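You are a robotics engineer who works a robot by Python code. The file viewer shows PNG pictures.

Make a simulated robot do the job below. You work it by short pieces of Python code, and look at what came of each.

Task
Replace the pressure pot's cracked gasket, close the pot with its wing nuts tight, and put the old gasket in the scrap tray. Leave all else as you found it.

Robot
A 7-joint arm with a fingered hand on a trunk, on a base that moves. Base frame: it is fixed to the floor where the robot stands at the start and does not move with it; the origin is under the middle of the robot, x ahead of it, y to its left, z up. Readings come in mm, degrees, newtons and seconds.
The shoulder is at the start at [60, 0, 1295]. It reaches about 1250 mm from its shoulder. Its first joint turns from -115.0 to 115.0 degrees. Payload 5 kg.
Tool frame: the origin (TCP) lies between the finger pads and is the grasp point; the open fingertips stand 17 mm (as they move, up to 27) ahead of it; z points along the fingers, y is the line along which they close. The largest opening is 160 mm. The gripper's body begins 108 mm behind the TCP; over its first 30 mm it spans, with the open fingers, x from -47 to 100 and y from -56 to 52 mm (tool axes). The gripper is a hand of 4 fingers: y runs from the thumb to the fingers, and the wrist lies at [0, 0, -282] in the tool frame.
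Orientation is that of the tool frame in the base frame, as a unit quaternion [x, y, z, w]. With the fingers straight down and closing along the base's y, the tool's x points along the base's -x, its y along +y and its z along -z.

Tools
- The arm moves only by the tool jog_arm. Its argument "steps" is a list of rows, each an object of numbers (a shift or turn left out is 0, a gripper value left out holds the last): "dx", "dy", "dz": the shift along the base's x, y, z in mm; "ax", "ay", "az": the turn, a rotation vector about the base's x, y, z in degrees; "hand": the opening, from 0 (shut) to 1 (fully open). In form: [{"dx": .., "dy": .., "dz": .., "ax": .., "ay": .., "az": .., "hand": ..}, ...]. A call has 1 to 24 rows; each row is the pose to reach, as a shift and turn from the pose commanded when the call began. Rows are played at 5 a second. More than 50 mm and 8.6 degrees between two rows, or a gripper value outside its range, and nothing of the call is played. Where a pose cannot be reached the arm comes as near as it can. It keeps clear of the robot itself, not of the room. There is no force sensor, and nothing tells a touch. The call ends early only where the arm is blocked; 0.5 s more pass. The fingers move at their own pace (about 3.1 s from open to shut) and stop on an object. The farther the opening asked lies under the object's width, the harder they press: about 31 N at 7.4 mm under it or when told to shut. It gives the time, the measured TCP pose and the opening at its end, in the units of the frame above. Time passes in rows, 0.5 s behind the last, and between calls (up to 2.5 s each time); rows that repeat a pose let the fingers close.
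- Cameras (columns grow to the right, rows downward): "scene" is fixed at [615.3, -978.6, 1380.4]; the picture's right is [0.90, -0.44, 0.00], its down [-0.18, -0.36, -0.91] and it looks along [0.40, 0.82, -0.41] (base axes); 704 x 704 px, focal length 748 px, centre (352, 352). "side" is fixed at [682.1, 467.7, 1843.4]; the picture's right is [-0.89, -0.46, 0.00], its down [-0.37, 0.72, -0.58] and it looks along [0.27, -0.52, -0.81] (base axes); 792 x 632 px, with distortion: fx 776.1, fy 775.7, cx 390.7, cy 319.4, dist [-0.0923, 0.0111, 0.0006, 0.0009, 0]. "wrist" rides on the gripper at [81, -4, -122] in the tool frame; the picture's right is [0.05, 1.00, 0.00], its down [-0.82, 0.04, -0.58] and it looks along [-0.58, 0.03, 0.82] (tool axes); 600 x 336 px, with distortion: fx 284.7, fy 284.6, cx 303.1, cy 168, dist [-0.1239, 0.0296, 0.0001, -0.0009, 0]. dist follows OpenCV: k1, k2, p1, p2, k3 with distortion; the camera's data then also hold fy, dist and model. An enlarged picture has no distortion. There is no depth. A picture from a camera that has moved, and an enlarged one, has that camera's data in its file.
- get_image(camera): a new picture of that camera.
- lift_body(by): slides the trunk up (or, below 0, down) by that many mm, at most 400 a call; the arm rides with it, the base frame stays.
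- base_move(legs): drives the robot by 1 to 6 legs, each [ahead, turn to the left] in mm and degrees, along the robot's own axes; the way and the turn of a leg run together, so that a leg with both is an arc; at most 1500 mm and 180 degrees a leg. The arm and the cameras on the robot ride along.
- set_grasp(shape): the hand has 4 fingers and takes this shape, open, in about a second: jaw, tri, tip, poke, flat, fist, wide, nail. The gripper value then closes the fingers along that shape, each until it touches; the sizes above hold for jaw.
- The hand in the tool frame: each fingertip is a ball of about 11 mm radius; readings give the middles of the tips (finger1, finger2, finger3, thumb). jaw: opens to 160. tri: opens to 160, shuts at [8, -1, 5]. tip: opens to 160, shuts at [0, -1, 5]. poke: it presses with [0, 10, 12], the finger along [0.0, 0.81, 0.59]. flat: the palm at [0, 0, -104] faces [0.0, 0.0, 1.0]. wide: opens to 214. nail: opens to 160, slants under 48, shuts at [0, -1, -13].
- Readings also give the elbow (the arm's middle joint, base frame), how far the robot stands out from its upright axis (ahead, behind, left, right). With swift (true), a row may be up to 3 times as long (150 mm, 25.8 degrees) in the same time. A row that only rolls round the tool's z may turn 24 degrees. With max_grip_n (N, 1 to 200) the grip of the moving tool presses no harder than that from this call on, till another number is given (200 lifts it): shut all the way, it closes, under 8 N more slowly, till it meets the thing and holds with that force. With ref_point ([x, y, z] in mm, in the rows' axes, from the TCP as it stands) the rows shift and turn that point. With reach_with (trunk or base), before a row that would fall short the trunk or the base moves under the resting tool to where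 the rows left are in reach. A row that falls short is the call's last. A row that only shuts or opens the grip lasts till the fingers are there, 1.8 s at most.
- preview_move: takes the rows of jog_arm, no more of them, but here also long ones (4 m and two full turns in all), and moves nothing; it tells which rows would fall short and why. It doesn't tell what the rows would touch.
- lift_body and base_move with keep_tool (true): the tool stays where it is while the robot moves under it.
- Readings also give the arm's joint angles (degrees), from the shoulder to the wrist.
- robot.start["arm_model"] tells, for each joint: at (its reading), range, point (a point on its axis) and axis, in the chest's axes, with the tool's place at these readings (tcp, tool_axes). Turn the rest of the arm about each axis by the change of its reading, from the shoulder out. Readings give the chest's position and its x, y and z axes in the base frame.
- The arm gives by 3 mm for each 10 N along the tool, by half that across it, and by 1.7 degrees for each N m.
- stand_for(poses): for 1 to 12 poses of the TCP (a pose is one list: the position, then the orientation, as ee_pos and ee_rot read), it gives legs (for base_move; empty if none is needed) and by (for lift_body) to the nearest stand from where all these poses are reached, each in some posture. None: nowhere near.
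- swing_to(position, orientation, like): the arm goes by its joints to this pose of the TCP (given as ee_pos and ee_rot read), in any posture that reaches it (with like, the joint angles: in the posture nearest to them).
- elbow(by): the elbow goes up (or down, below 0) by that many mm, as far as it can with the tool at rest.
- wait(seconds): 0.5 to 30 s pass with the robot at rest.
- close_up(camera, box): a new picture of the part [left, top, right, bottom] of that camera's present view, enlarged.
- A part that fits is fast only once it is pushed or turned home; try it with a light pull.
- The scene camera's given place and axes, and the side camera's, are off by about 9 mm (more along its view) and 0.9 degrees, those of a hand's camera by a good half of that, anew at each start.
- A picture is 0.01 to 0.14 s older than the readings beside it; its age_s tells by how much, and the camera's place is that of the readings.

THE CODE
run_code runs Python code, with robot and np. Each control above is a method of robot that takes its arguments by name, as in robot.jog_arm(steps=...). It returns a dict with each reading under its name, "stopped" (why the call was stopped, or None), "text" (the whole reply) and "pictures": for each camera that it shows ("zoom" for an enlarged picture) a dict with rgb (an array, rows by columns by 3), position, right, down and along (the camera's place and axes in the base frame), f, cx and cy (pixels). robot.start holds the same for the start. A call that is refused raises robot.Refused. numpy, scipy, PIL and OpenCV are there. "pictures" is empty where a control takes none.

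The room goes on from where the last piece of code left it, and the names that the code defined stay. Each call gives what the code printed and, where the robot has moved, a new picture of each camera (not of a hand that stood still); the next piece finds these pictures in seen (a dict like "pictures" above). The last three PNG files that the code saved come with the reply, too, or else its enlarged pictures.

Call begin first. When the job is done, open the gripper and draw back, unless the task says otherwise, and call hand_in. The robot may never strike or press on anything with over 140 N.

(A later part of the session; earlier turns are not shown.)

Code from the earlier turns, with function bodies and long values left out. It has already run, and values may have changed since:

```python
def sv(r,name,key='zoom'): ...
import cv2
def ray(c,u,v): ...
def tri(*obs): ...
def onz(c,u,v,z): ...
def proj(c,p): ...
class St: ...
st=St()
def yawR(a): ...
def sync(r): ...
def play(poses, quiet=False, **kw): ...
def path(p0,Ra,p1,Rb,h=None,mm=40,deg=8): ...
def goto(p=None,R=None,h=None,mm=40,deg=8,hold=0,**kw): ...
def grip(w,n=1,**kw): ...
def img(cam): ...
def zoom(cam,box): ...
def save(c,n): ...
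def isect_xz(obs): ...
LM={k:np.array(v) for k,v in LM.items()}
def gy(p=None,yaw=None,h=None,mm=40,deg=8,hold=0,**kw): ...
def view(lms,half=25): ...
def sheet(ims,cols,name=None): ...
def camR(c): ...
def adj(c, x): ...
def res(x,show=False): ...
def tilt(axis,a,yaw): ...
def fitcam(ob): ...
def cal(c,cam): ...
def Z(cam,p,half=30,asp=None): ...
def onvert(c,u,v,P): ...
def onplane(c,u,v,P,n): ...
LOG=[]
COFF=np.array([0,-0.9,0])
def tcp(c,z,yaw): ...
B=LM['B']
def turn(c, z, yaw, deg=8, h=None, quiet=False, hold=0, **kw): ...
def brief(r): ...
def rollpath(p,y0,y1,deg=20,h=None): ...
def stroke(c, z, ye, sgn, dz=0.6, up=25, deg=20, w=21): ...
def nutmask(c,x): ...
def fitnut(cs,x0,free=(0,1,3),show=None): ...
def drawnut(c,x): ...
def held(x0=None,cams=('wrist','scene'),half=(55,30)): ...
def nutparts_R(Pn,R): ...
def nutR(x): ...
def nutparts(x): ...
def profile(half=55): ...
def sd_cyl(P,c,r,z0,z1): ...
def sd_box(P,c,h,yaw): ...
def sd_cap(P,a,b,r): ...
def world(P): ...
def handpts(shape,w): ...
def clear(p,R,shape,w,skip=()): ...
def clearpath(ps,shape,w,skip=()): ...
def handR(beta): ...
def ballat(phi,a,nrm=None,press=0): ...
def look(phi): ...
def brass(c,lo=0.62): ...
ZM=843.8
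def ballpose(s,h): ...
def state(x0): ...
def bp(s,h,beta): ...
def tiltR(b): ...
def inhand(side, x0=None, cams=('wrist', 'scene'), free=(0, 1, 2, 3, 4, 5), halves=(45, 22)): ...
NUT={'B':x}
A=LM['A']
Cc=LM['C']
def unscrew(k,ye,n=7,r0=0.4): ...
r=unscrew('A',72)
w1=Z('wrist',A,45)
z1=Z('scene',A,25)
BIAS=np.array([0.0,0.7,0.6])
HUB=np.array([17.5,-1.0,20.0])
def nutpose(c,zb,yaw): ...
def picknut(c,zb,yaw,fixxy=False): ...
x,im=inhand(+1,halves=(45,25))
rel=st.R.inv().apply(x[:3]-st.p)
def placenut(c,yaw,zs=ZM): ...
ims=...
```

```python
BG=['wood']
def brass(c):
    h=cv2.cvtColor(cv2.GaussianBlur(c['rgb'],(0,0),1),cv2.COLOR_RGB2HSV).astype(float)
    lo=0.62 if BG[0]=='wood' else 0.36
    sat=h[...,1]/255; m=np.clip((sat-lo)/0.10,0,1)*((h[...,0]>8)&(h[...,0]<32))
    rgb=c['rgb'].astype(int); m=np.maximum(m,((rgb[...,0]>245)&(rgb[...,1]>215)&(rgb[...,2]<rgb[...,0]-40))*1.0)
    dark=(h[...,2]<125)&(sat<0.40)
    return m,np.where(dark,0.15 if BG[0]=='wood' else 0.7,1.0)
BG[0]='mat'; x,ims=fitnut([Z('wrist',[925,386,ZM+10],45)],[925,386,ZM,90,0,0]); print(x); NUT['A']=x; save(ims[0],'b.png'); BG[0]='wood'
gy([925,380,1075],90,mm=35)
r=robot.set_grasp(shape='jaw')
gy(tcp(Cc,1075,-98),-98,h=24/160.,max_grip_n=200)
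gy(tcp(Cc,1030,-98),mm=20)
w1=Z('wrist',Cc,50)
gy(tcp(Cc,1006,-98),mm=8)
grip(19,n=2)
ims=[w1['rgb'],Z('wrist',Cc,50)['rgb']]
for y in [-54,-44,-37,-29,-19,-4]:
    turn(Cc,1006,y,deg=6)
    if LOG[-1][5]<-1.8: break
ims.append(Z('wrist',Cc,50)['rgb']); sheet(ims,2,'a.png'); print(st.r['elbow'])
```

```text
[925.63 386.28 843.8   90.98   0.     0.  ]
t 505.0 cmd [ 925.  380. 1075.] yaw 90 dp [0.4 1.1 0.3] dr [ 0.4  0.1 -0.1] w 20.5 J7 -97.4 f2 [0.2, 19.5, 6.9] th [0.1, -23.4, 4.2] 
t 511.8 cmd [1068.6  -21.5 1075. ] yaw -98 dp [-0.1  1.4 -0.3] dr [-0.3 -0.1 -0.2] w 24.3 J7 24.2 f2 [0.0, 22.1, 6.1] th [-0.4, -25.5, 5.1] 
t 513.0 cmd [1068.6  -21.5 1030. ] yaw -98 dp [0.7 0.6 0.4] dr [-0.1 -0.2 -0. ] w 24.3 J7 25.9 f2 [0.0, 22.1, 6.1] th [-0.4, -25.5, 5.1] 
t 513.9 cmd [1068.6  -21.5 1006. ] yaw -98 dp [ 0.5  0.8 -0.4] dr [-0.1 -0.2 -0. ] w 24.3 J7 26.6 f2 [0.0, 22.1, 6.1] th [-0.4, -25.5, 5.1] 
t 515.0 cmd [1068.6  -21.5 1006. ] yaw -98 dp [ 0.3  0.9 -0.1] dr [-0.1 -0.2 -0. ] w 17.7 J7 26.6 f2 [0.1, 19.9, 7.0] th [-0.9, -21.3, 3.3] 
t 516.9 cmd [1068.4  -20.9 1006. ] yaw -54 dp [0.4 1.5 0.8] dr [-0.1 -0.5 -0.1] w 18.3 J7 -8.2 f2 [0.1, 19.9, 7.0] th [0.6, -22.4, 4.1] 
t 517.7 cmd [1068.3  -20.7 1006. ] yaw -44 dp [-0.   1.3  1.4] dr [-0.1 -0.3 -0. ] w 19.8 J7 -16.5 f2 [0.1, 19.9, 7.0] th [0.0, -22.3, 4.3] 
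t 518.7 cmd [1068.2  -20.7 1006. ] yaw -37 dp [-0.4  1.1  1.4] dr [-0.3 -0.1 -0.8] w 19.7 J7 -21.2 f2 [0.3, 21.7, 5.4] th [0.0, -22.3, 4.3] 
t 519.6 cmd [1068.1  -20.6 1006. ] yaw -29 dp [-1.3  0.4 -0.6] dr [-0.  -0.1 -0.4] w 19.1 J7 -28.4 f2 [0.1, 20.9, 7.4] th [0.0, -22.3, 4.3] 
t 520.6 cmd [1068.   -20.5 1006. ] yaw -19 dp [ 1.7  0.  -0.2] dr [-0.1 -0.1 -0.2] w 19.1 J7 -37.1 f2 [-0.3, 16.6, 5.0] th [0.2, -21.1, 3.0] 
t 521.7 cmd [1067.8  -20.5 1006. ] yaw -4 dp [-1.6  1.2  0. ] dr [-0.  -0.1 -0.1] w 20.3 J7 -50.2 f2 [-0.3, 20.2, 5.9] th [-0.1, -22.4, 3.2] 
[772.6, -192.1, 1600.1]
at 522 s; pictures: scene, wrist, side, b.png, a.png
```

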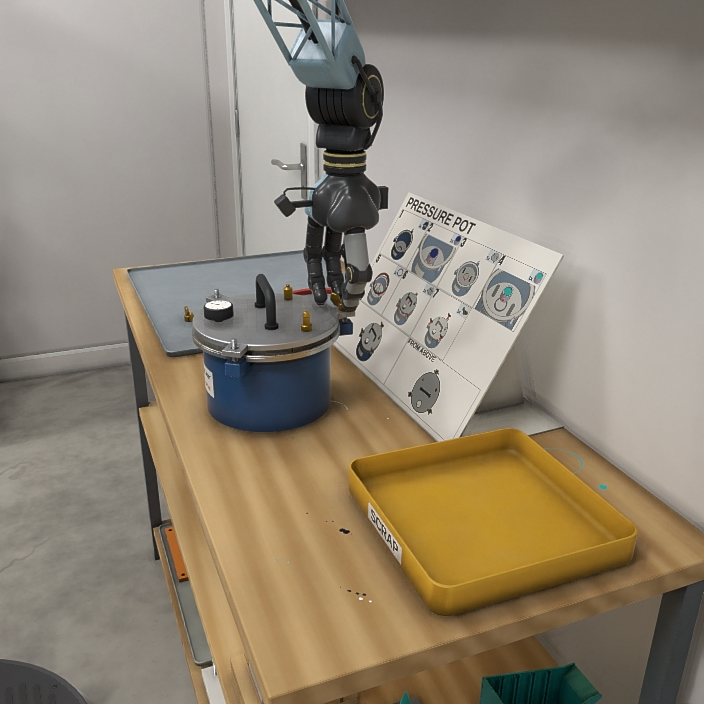

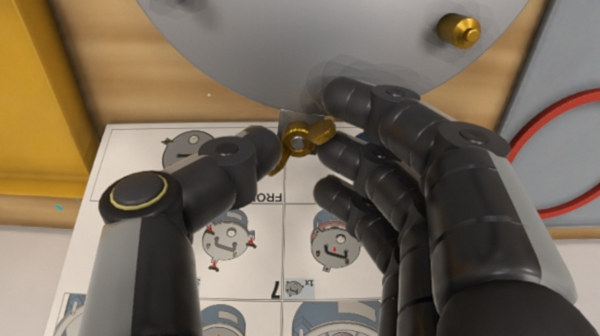

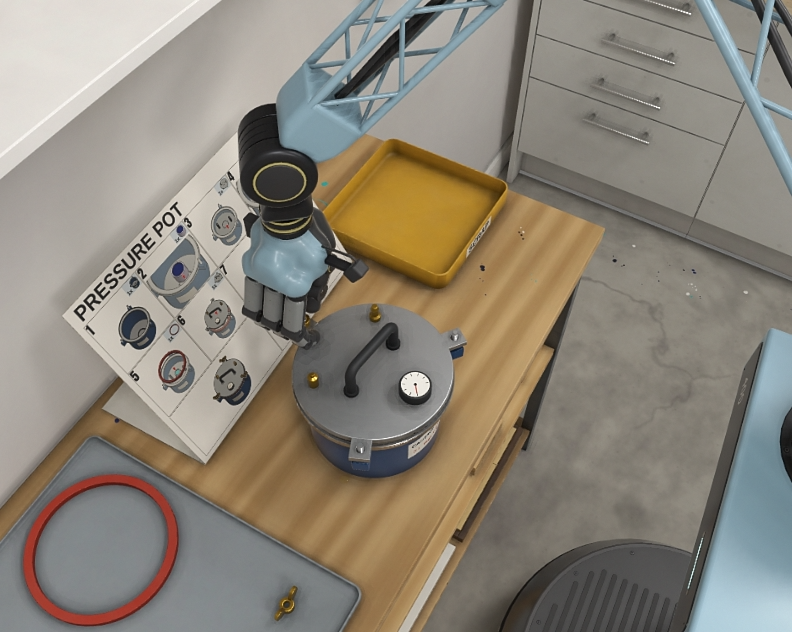

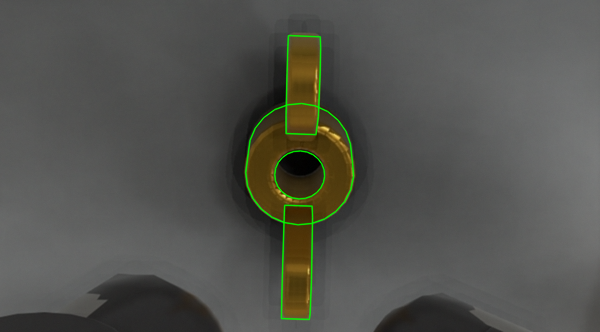

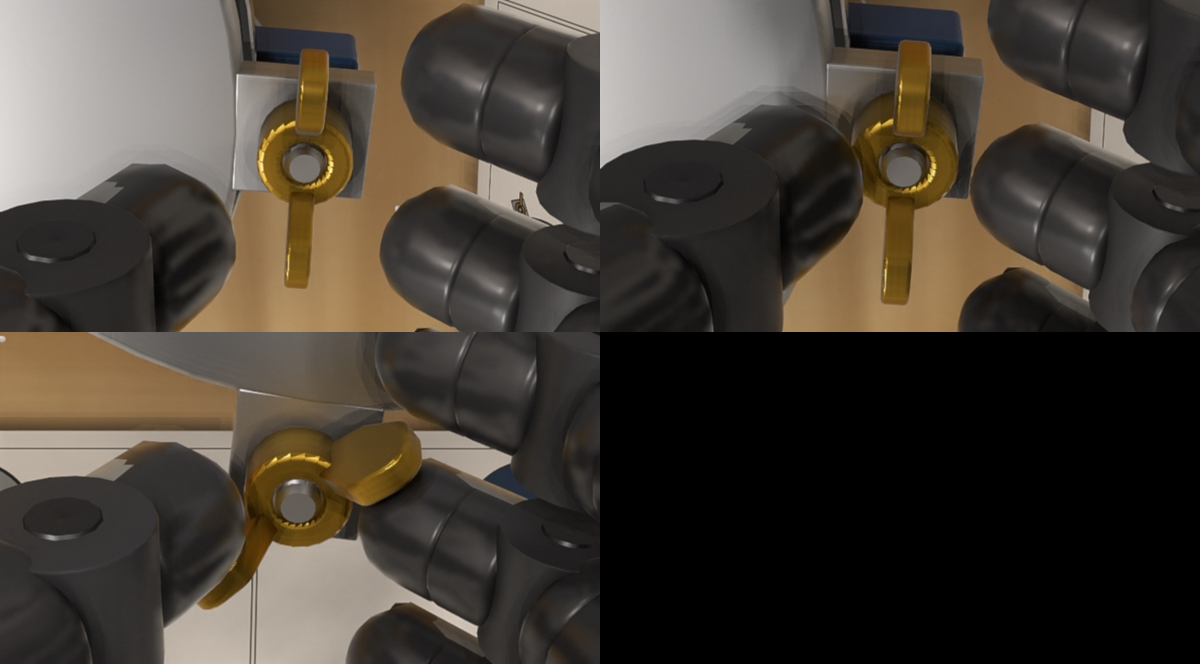

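```python
r=unscrew('C',50)
w1=Z('wrist',Cc,45); z1=Z('scene',Cc,25)
x,ims=fitnut([w1],[Cc[0],Cc[1],987.8,2,0,0]); print(x,r['elbow']); xC=x
save(ims[0],'a.png'); save(drawnut(z1,x),'b.png')
```

```text
t 523.7 cmd [1067.   -20.8 1006.5] yaw 50 dp [-0.7  1.1 -0.3] dr [0.  0.  0.1] w 22.3 J7 -97.5 f2 [0.1, 21.3, 6.6] th [0.2, -24.6, 4.4] 
z 1007.4 end dp [1.3 1.2 0.2] dr [-0.   0.1 -0.1] w 19.3 J7 -97.3
z 1008.0 end dp [ 0.7 -0.3 -0.4] dr [ 0.   0.  -0.1] w 21.4 J7 -96.9
z 1008.6 end dp [0.3 0.9 0.1] dr [ 0.2 -0.2 -0.1] w 20.6 J7 -96.6
z 1009.3 end dp [-0.2 -0.9 -0.9] dr [ 0.3 -0.1  0.2] w 21.1 J7 -96.1
z 1009.9 end dp [0.2 0.8 0.5] dr [ 0.2 -0.1  0.1] w 21.2 J7 -95.9
z 1010.5 end dp [-0.4  1.2 -0. ] dr [0.1 0.  0.2] w 21.1 J7 -95.9
z 1010.8 end dp [-0.4  1.2  0. ] dr [ 0.2 -0.1  0.2] w 21.1 J7 -95.5
[1068.41  -22.28  987.8    -0.9     0.      0.  ] [758.9, -177.4, 1621.9]
at 578 s; pictures: scene, wrist, side, a.png, b.png
```

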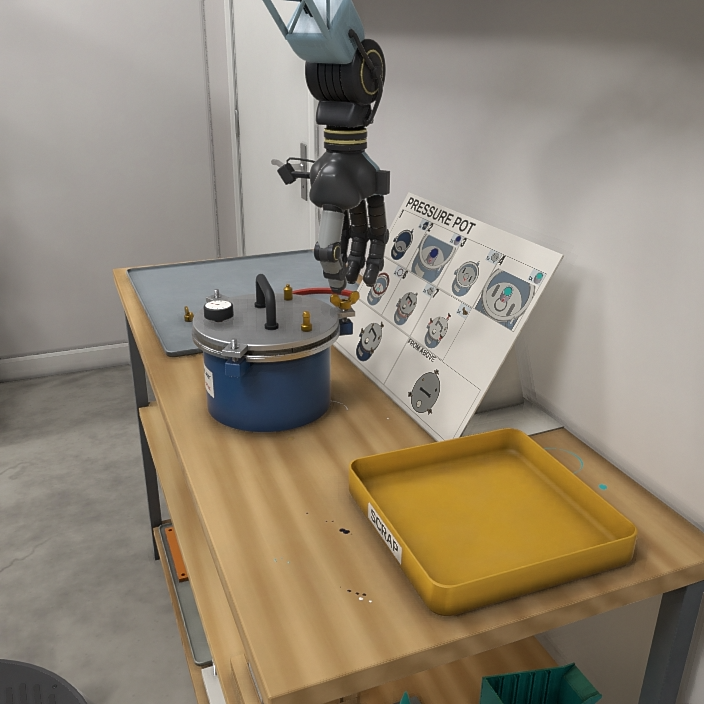

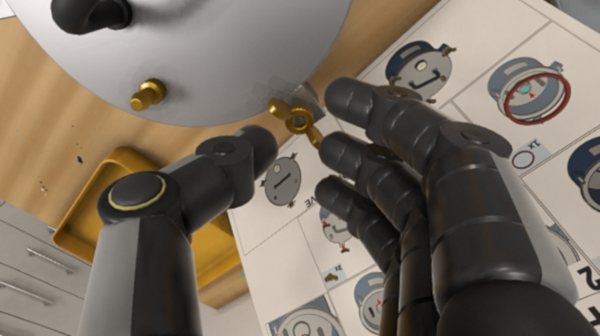

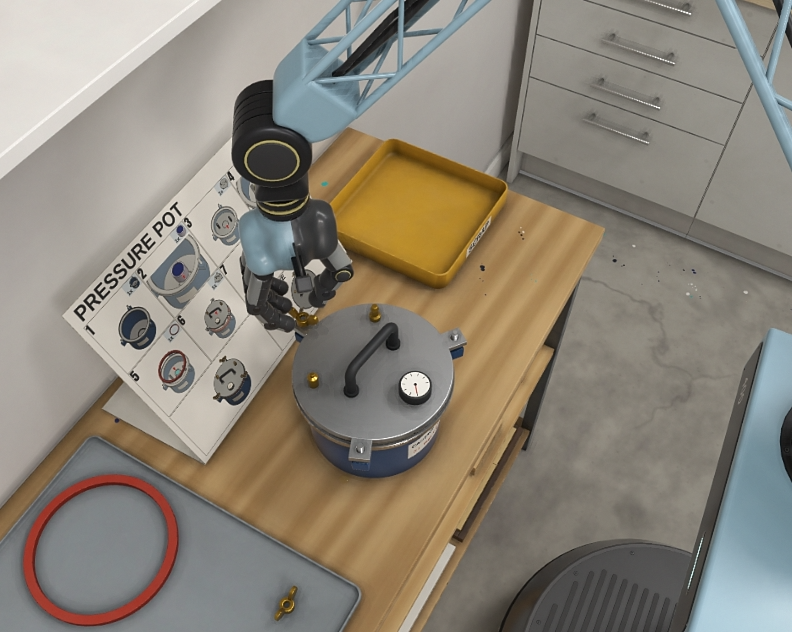

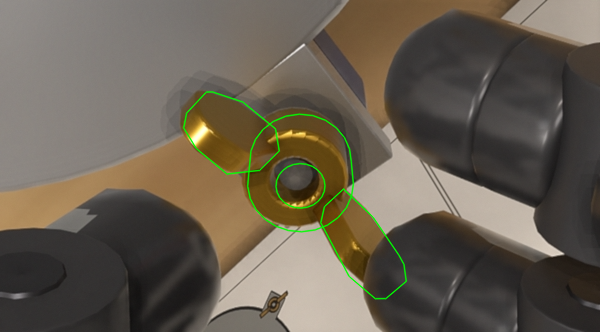

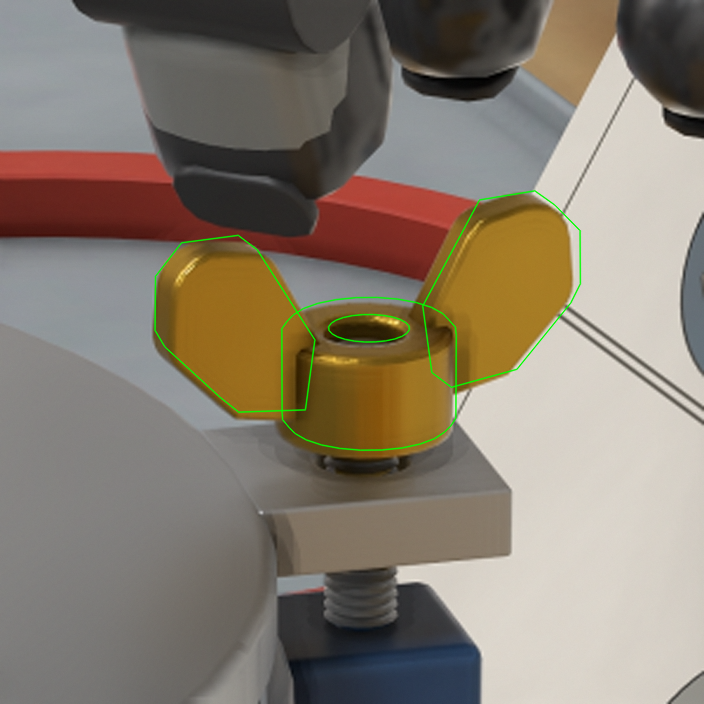

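```python
gy([1040,-20,1080],0,mm=20)
robot.set_grasp(shape='tip'); grip(18,n=2,quiet=True); grip(18,n=2)
print(clear(nutpose(Cc,987.5,0),yawR(0),'tip',18,skip=('lugC','flange','body')))
ims=picknut(Cc,987.5,0,fixxy=True)
gy(st.p+[0,0,6],mm=2)
x,im=inhand(+1,halves=(45,25))
sheet(ims,2,'a.png'); save(im,'b.png')
if x[2]>992:
    gy(st.p+[0,0,10],mm=3)
    x,im=inhand(+1,halves=(45,25)); save(im,'c.png')
```

```text
t 580.3 cmd [1040.  -20. 1080.] yaw 0 dp [ 0.6  0.2 -0.4] dr [ 0.1 -0.1  0. ] w 21.1 J7 -52.6 f2 [0.5, 21.7, 5.4] th [0.1, -24.3, 4.1] 
t 585.7 cmd [1040.  -20. 1080.] yaw 0 dp [-0.2  0.6  0.1] dr [ 0.  -0.1 -0.1] w 16.5 J7 -52.3 f2 [-0.5, 18.5, 6.7] th [0.5, -21.0, 4.4] 
[(24.3, 'blockC'), (48.0, 'valve'), (82.4, 'nipple')]
seen [1069.19  -21.12  987.5     0.48    0.      0.  ]
t 589.1 cmd [1085.2  -20.9 1006.9] yaw 0.5 dp [ 0.8 -0.2  0.4] dr [ 0.1 -0.2  0.1] w 16.6 J7 -51.3 f2 [-0.5, 18.5, 6.7] th [0.5, -21.0, 4.4] 
t 591.9 cmd [1085.2  -20.9 1006.9] yaw 0.5 dp [0.6 0.1 0.6] dr [ 0.1 -0.2 -0. ] w 0.4 J7 -51.2 f2 [0.5, 9.9, 6.5] th [-0.2, -12.8, 4.2] 
t 592.8 cmd [1085.2  -20.9 1012.9] yaw 0.5 dp [-1.4  0.5 -0.3] dr [ 0.1 -0.3 -0. ] w 0.4 J7 -51.5 f2 [0.5, 9.9, 6.5] th [-0.2, -12.8, 4.2] 
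nut [1068.3  -20.9  991.9    1.7   -3.9    1.1] in tool [16.8  0.2 21. ] axis in tool [-1.2  3.9]
at 593 s; pictures: scene, wrist, side, a.png, b.png
```

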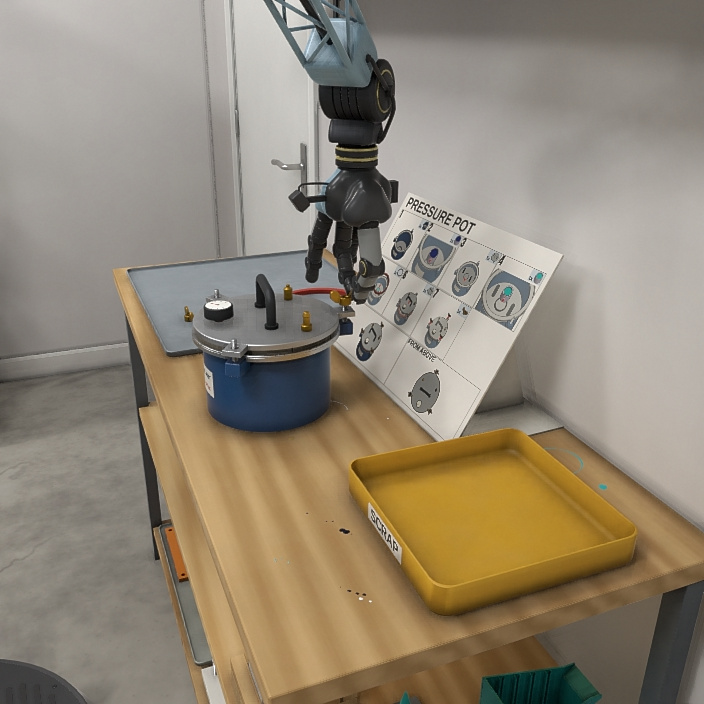

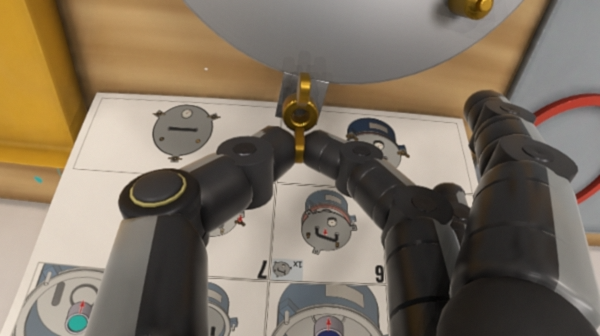

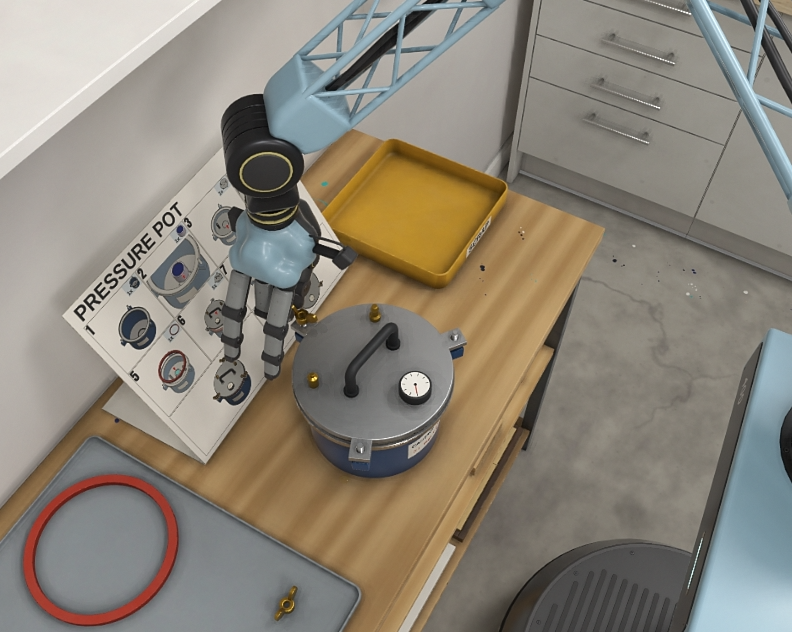

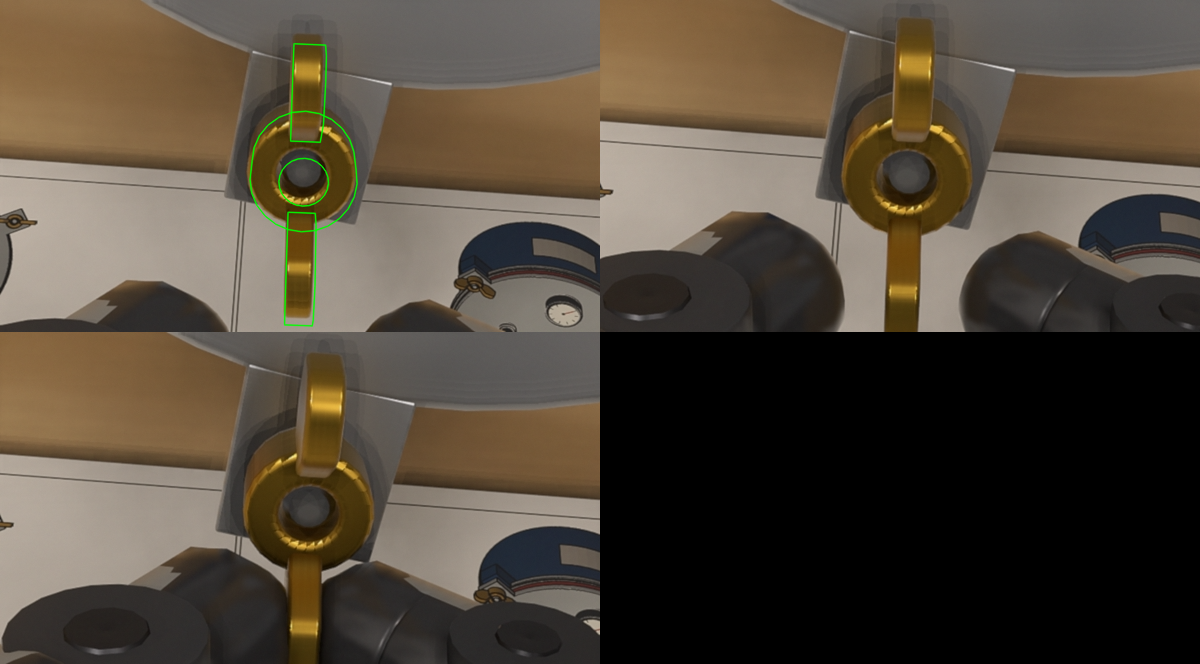

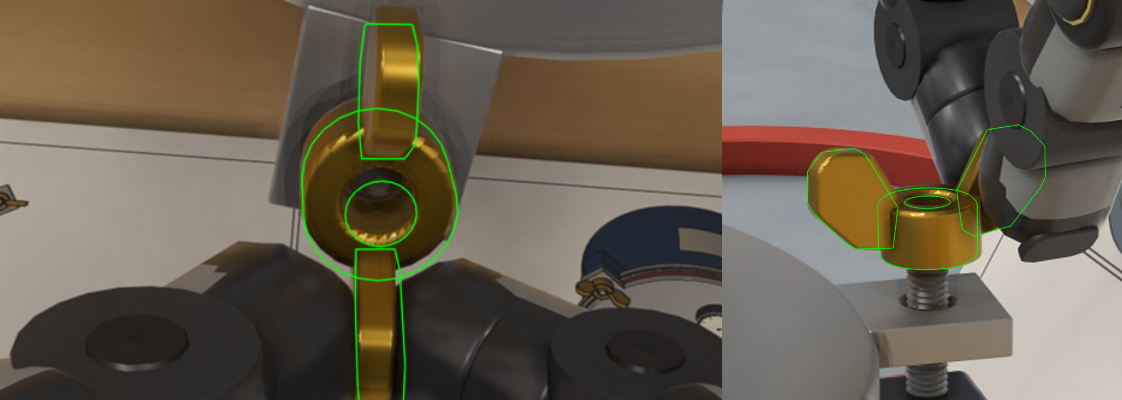

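```python
import inspect
gy(st.p+[0,0,12],mm=3)
gy([st.p[0],st.p[1],1062],mm=10)
c=img('wrist'); save(c,'w.png')
x,im=inhand(+1,halves=(45,25)); save(im,'ih.png')
```

```text
t 594.2 cmd [1085.2  -20.9 1024.9] yaw 0.5 dp [0.5 1.2 0.1] dr [ 0.1 -0.2 -0. ] w 0.4 J7 -52.1 f2 [0.5, 9.9, 6.5] th [-0.2, -12.8, 4.2] 
t 595.5 cmd [1085.2  -20.9 1062. ] yaw 0.5 dp [1.1 0.5 0.7] dr [ 0.1 -0.2 -0. ] w 0.4 J7 -54.0 f2 [0.5, 9.9, 6.5] th [-0.2, -12.8, 4.2] 
nut [1069.8  -22.2 1042.1    2.3   -6.1   -0.1] in tool [15.4 -1.2 19.9] axis in tool [0.1 6.1]
at 596 s; pictures: scene, wrist, side, w.png, ih.png
```

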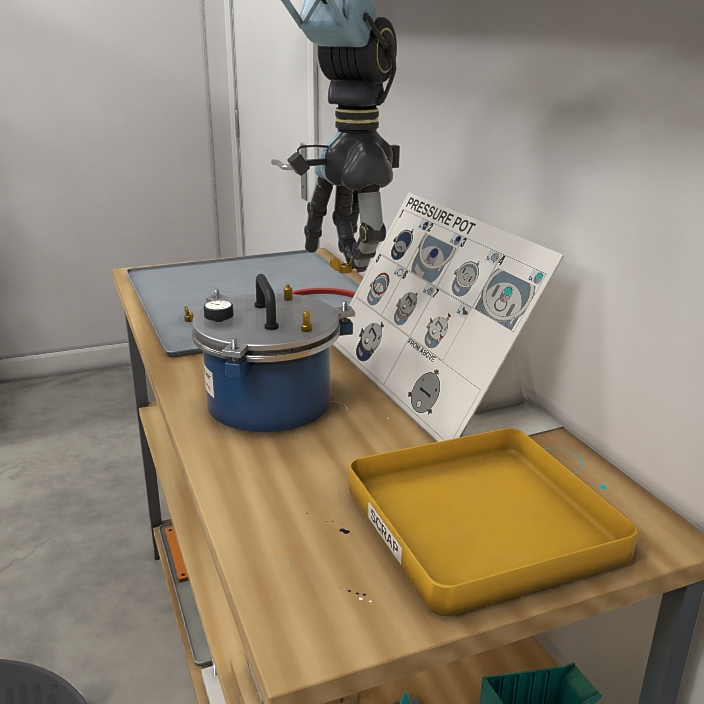

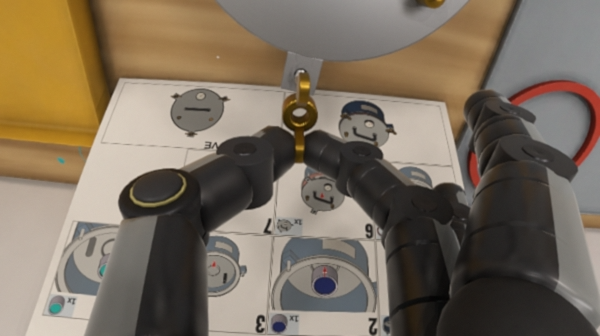

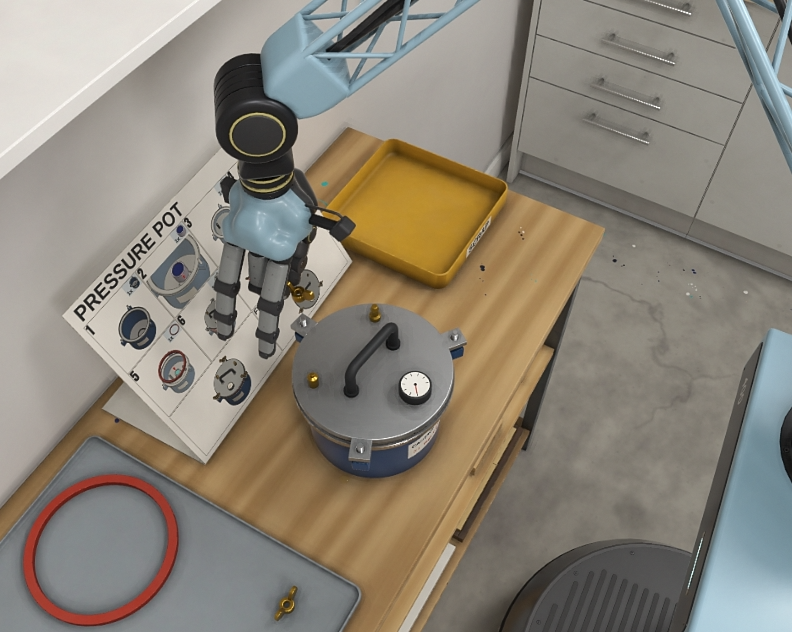

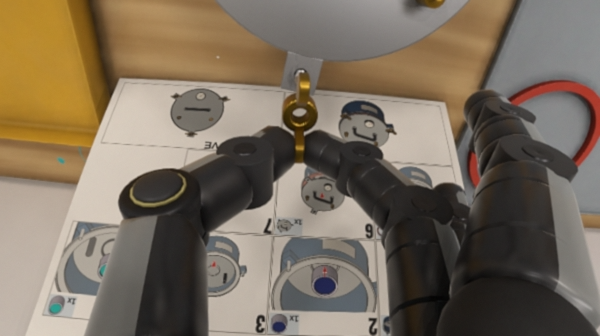

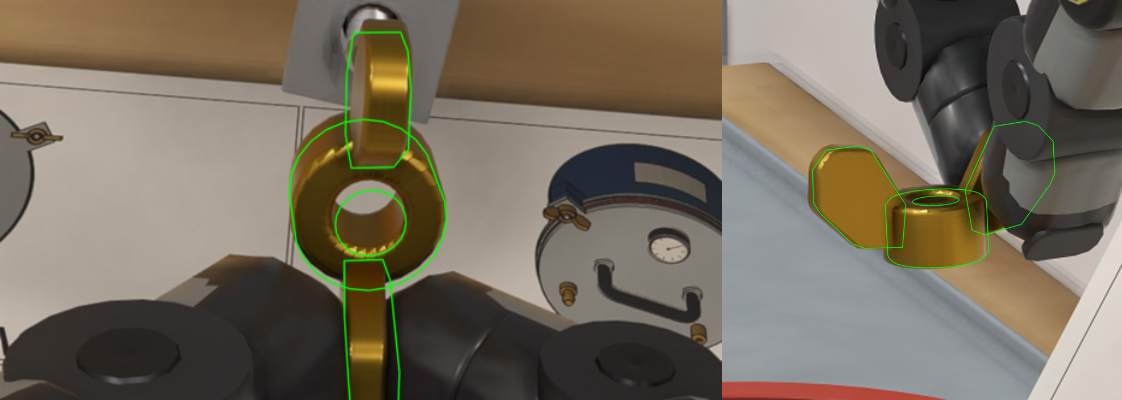

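```python
gy([1060,180,1062],25,mm=20,deg=4,quiet=True)
gy([925,495,1025],90,mm=20,deg=4)
BG[0]='mat'
NUT['C'],ims=placenut([925,478],90)
sheet(ims,2,'pl.png')
```

```text
t 602.3 cmd [ 925.  495. 1025.] yaw 90 dp [ 0.   1.2 -0.2] dr [ 0.1  0.1 -0.2] w 0.4 J7 -91.5 f2 [0.5, 9.9, 6.5] th [-0.2, -12.8, 4.2] 
t 606.2 cmd [924.  494.8 863. ] yaw 90 dp [ 0.5  1.9 -0.1] dr [ 0.2  0.1 -0.2] w 0.4 J7 -87.5 f2 [0.5, 9.9, 6.5] th [-0.2, -12.8, 4.2] 
placed [925.4  476.74 843.8   91.22   0.     0.  ]
at 610 s; pictures: scene, wrist, side, pl.png
```

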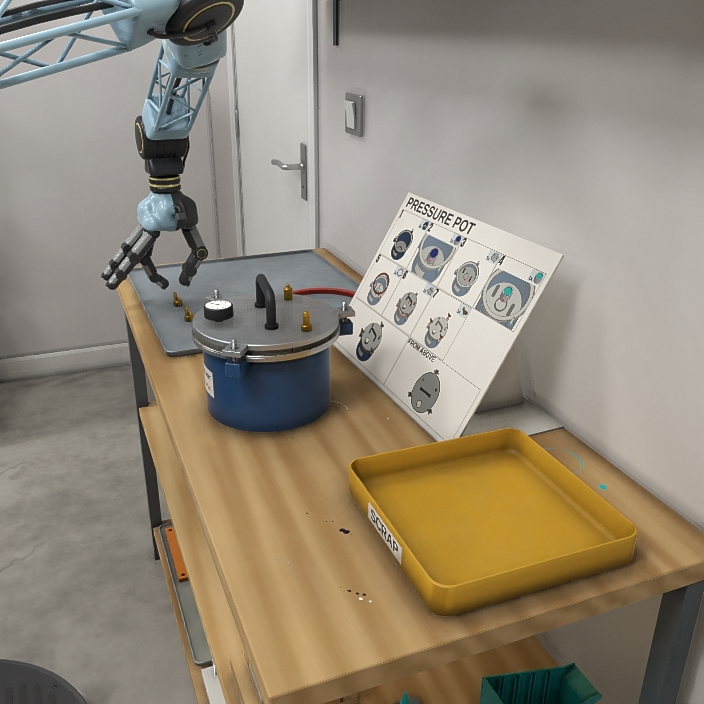

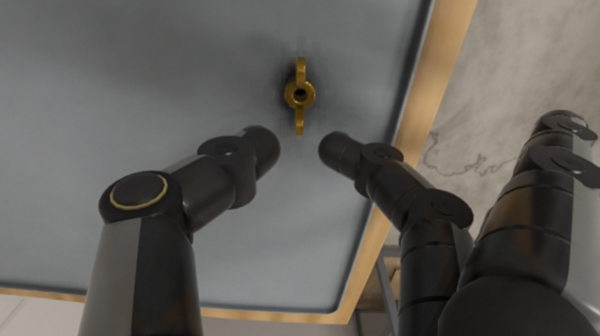

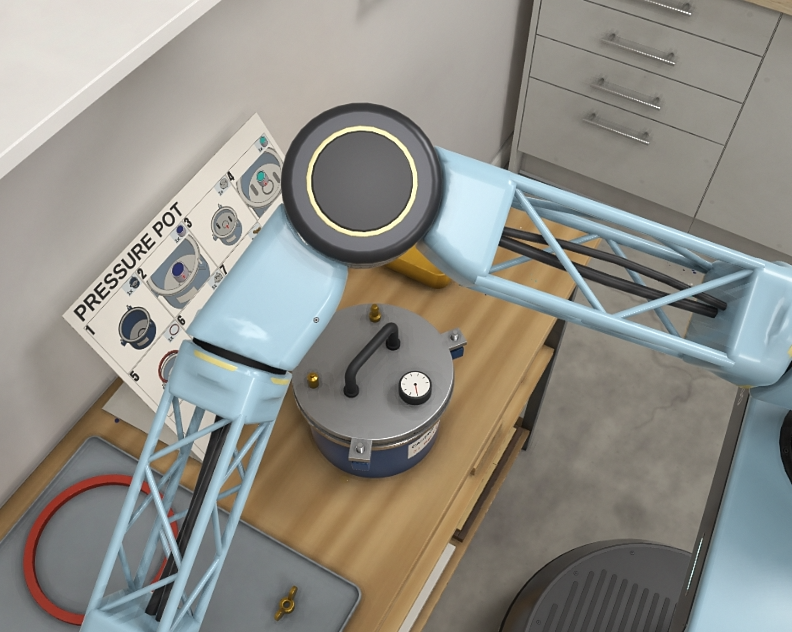

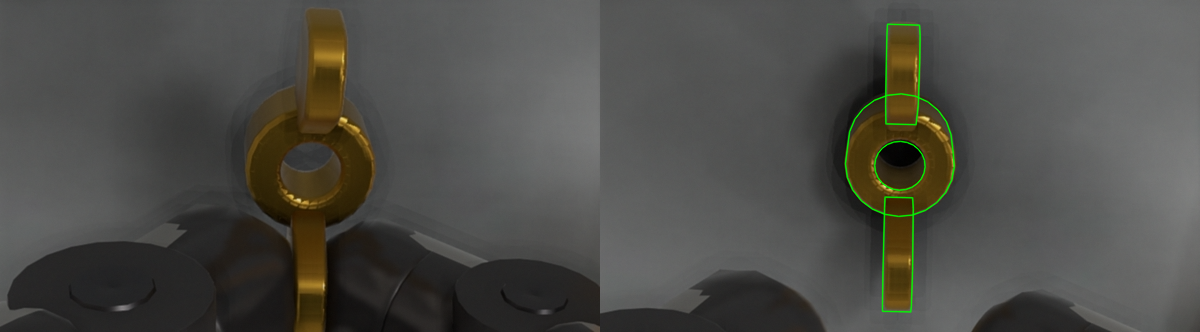

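```python
c=cal(seen['wrist'],'wrist')
for uv in [(340,312),(0,283),(435,0),(385,170)]:
    print(uv,onz(c,uv,ZM+5) if False else '')
print(st.r['text'])
```

```text
(340, 312) 
(0, 283) 
(435, 0) 
(385, 170) 
time: 610.4
ee_pos: [924.1, 495.8, 894.0]
ee_rot: [-0.706, 0.708, 0.001, 0.001]
gripper_width: 19.5
shape: tip
fingertips: [[29.2, 123.8, -13.6], [0.0, 20.9, 7.4], [-29.6, 124.0, -14.3], [0.1, -22.2, 3.7]]
joint angles: [-7.8, 72.6, 56.3, 94.5, -72.2, 56.5, -88.0]
elbow: [892.0, 101.1, 1421.5]
joints allow a turn about the tool's z of: [350.0, -80.0]
trunk travel left (down, up): [-650.0, 340.0]
robot x, y, heading: [358.0, 2.9, 0.3]
stands out: [643.0, 310.0, 547.0, 350.0]
chest position: [361.3, 0.6, 1293.3]
chest axes: [[1.0, 0.0019, -0.0003], [-0.0019, 1.0, -0.0003], [0.0003, 0.0003, 1.0]]
at 610 s; pictures: none, as the robot has not moved
```

```python
for uv in [(340,312),(0,283),(435,0),(385,170)]:
    print(uv,onz(c,*uv,ZM+5).round(0))
gy([960,495,1075],90,mm=30)
gy([1020,480,1080],0,mm=30)
c=cal(img('wrist'),'wrist'); save(c,'w0.png'); W0=c
print(st.r['elbow'])
```

```text
(340, 312) [865. 742. 849.]
(0, 283) [1278.  721.  849.]
(435, 0) [854. 418. 849.]
(385, 170) [859. 533. 849.]
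t 612.3 cmd [ 960.  495. 1075.] yaw 90 dp [-0.4  2.2  2.6] dr [ 0.2  0.1 -0.2] w 19.5 J7 -96.7 f2 [0.0, 20.9, 7.4] th [0.1, -22.2, 3.7] 
t 615.1 cmd [1020.  480. 1080.] yaw 0 dp [-0.7  0.7 -0.3] dr [ 0.2 -0.1 -0.2] w 19.5 J7 -20.5 f2 [0.0, 20.9, 7.4] th [0.1, -22.2, 3.7] 
[839.6, 94.6, 1550.4]
at 615 s; pictures: scene, wrist, side, w0.png
```

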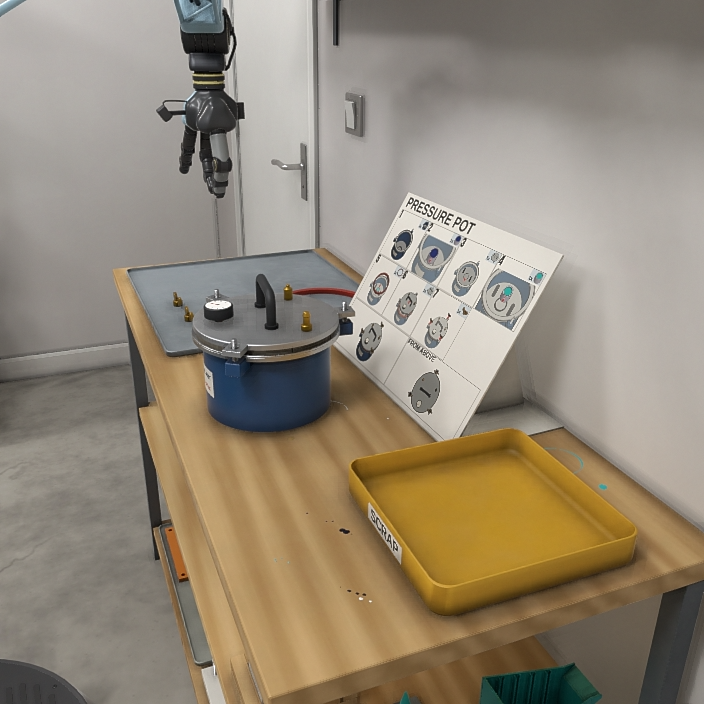

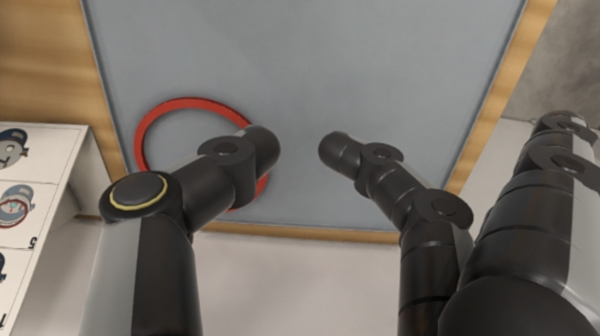

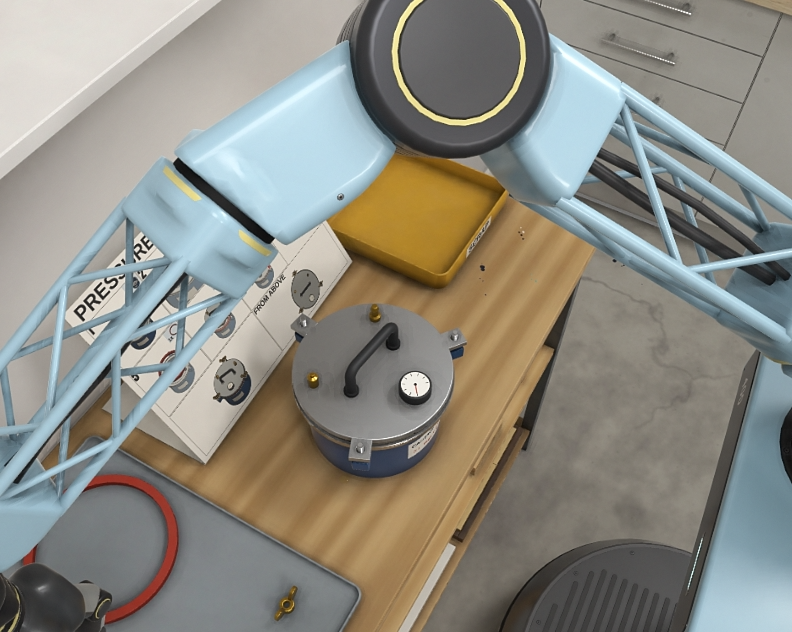

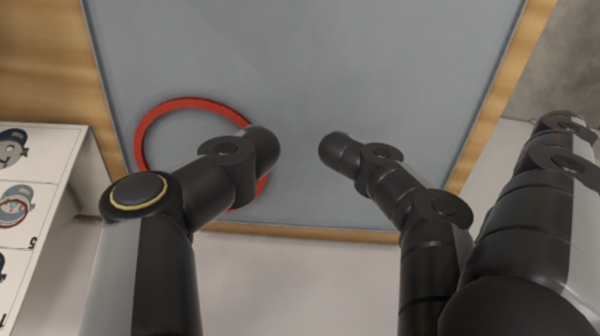

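```python
r=robot.set_grasp(shape='jaw'); print(r['stopped'],r['fingertips'])
grip(50,n=2,max_grip_n=200)
HC=np.array([(957.7+942.9)/2,(43.3-45.4)/2]); HY=80.4
gy([HC[0],HC[1],1085],HY,h=50/160.,mm=35,deg=7,hold=1)
for z in (1060,1031.5):
    print(z,clear(np.array([HC[0],HC[1],z]),yawR(HY),'jaw',44))
w=Z('wrist',[HC[0],HC[1],1030],90); s=Z('scene',[HC[0],HC[1],1020],80)
def mark(c,pts,col=(0,255,0),r=3):
    im=c['rgb'].copy() if isinstance(c,dict) else c
    for u,v in proj(c,pts): cv2.circle(im,(int(round(u)),int(round(v))),r,col,1,cv2.LINE_AA)
    return im
hp=[[HC[0]+t*np.cos(np.radians(HY)),HC[1]+t*np.sin(np.radians(HY)),1030] for t in (-45,-30,0,30,45)]+[[957.7,43.3,984],[942.9,-45.4,984]]
save(mark(w,hp),'a.png'); save(mark(s,hp),'b.png')
```

```text
None [[29.2, 90.8, 5.8], [0.1, 88.4, 6.6], [-30.5, 91.4, 5.7], [-0.1, -87.6, 5.9]]
t 618.8 cmd [1020.  480. 1080.] yaw 0 dp [-0.9  0.8  0. ] dr [ 0.2 -0.1  0.1] w 49.1 J7 -20.6 f2 [1.0, 34.7, 5.9] th [0.5, -38.0, 4.4] 
t 622.3 cmd [ 950.3   -1.1 1085. ] yaw 80.4 dp [ 1.2 -0.2  2.1] dr [ 0.2  0.1 -0.2] w 49.4 J7 -116.9 f2 [1.0, 34.7, 5.9] th [0.3, -36.3, 3.7] 
1060 [(21.6, 'handle'), (35.8, 'gauge'), (58.2, 'flange')]
1031.5 [(10.2, 'gauge'), (14.3, 'handle'), (29.7, 'flange')]
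at 622 s; pictures: scene, wrist, side, a.png, b.png
```

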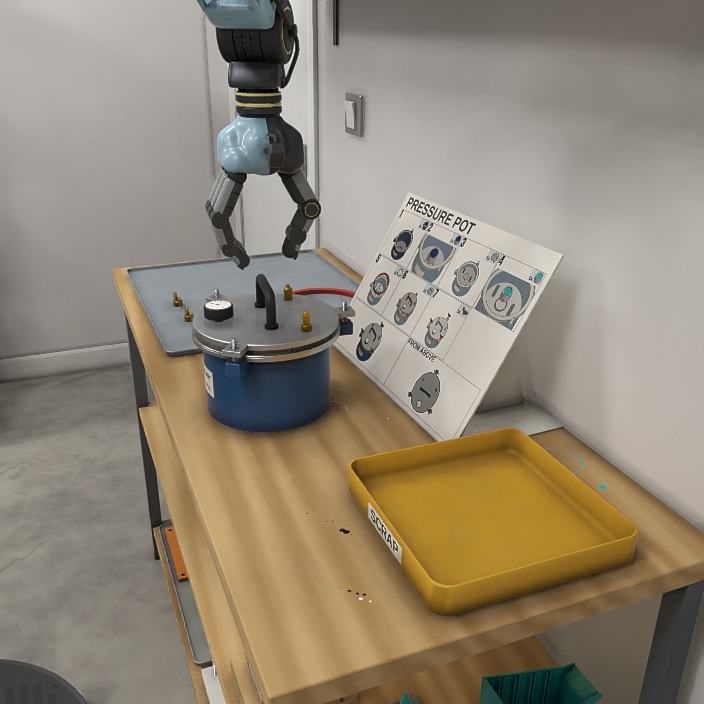

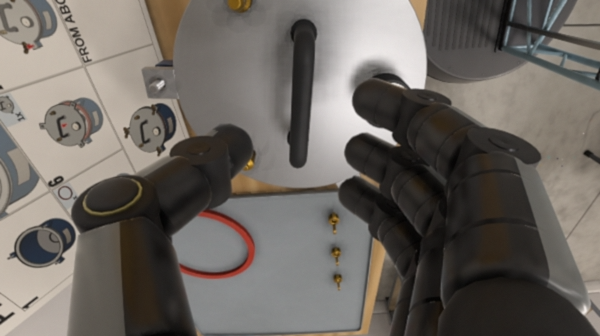

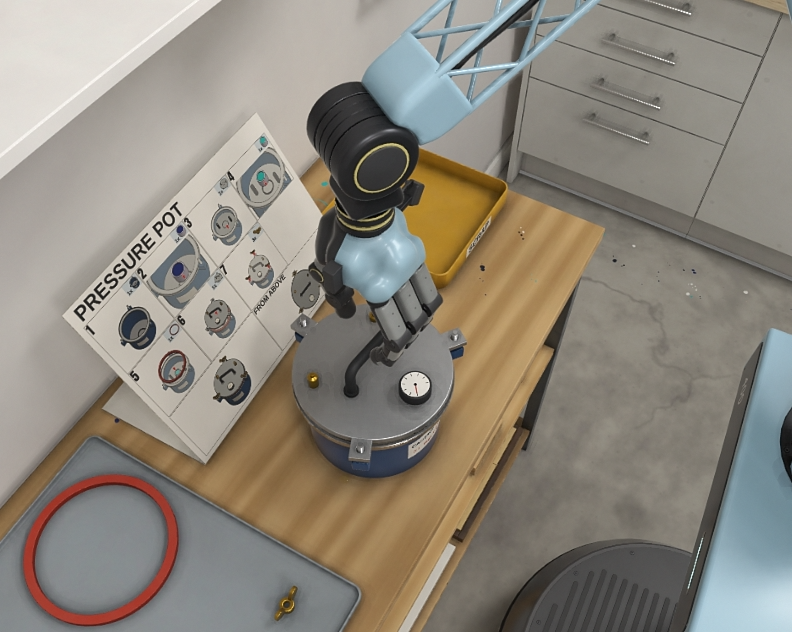

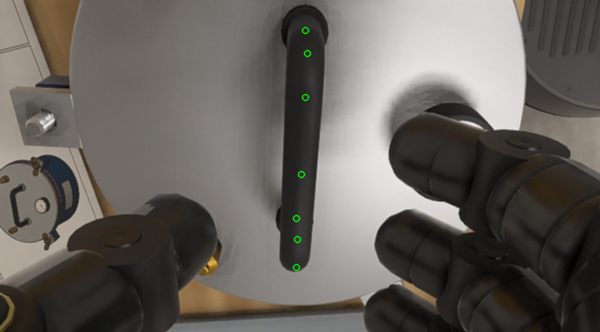

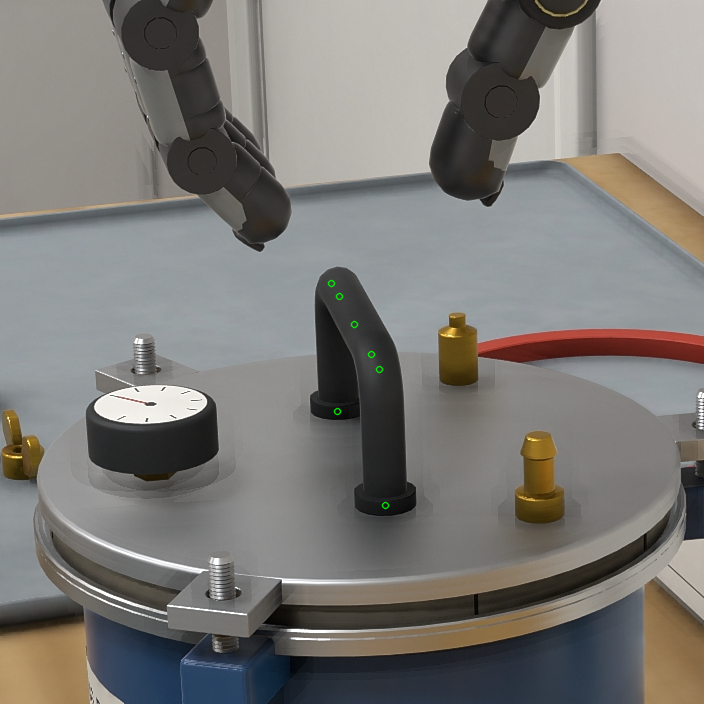

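```python
print(COFF)
LP=tcp(HC,1032.0,HY)-BIAS*[1,0.5,1]
gy(LP+[0,0,25],h=40/160.,mm=15)
gy(LP,mm=6,hold=1)
REF={}
REF['w_open']=cal(img('wrist'),'wrist')
REF['sB']=Z('scene',[B[0],B[1],985],22); REF['sC']=Z('scene',[Cc[0],Cc[1],985],22); REF['sA']=Z('scene',[A[0],A[1],985],22)
REF['dA']=Z('side',[A[0],A[1],985],28); REF['dB']=Z('side',[B[0],B[1],985],28); REF['dC']=Z('side',[Cc[0],Cc[1],985],28)
grip(20,n=2)
grip(0,n=4,max_grip_n=12)
grip(0,n=3,max_grip_n=200)
print(st.r['fingertips'])
REF['w_closed']=cal(img('wrist'),'wrist')
s=Z('scene',[HC[0],HC[1],1020],80); save(s,'b.png')
sheet([cv2.resize(REF[k]['rgb'],(400,400)) for k in ('sA','sB','sC','dA','dB','dC')],3,'a.png')
```

```text
[ 0.  -0.9  0. ]
t 623.3 cmd [ 949.4   -1.2 1056.4] yaw 80.4 dp [ 1.1 -0.9  0.1] dr [ 0.2  0.1 -0.2] w 39.6 J7 -114.8 f2 [0.4, 31.4, 6.3] th [0.5, -32.4, 3.6] 
t 624.6 cmd [ 949.4   -1.2 1031.4] yaw 80.4 dp [-0.3  1.   0. ] dr [ 0.2  0.1 -0.2] w 39.6 J7 -113.2 f2 [0.4, 31.4, 6.3] th [0.5, -32.4, 3.6] 
t 626.2 cmd [ 949.4   -1.2 1031.4] yaw 80.4 dp [-0.6  0.7 -0.1] dr [ 0.2  0.1 -0.2] w 18.6 J7 -113.2 f2 [-0.2, 20.4, 6.8] th [-0.9, -22.1, 4.6] 
t 628.1 cmd [ 949.4   -1.2 1031.4] yaw 80.4 dp [ 0.5  1.1 -0.6] dr [ 0.2  0.1 -0.2] w 6.3 J7 -113.2 f2 [-0.1, 13.2, 6.4] th [0.1, -16.8, 4.4] 
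t 629.3 cmd [ 949.4   -1.2 1031.4] yaw 80.4 dp [ 1.   1.  -0.3] dr [ 0.2  0.1 -0.2] w 5.3 J7 -113.3 f2 [-0.1, 13.2, 6.4] th [0.4, -16.6, 3.7] 
[[30.5, 12.7, 5.6], [-0.1, 13.2, 6.4], [-29.9, 13.0, 6.7], [0.4, -16.6, 3.7]]
at 629 s; pictures: scene, wrist, side, b.png, a.png
```

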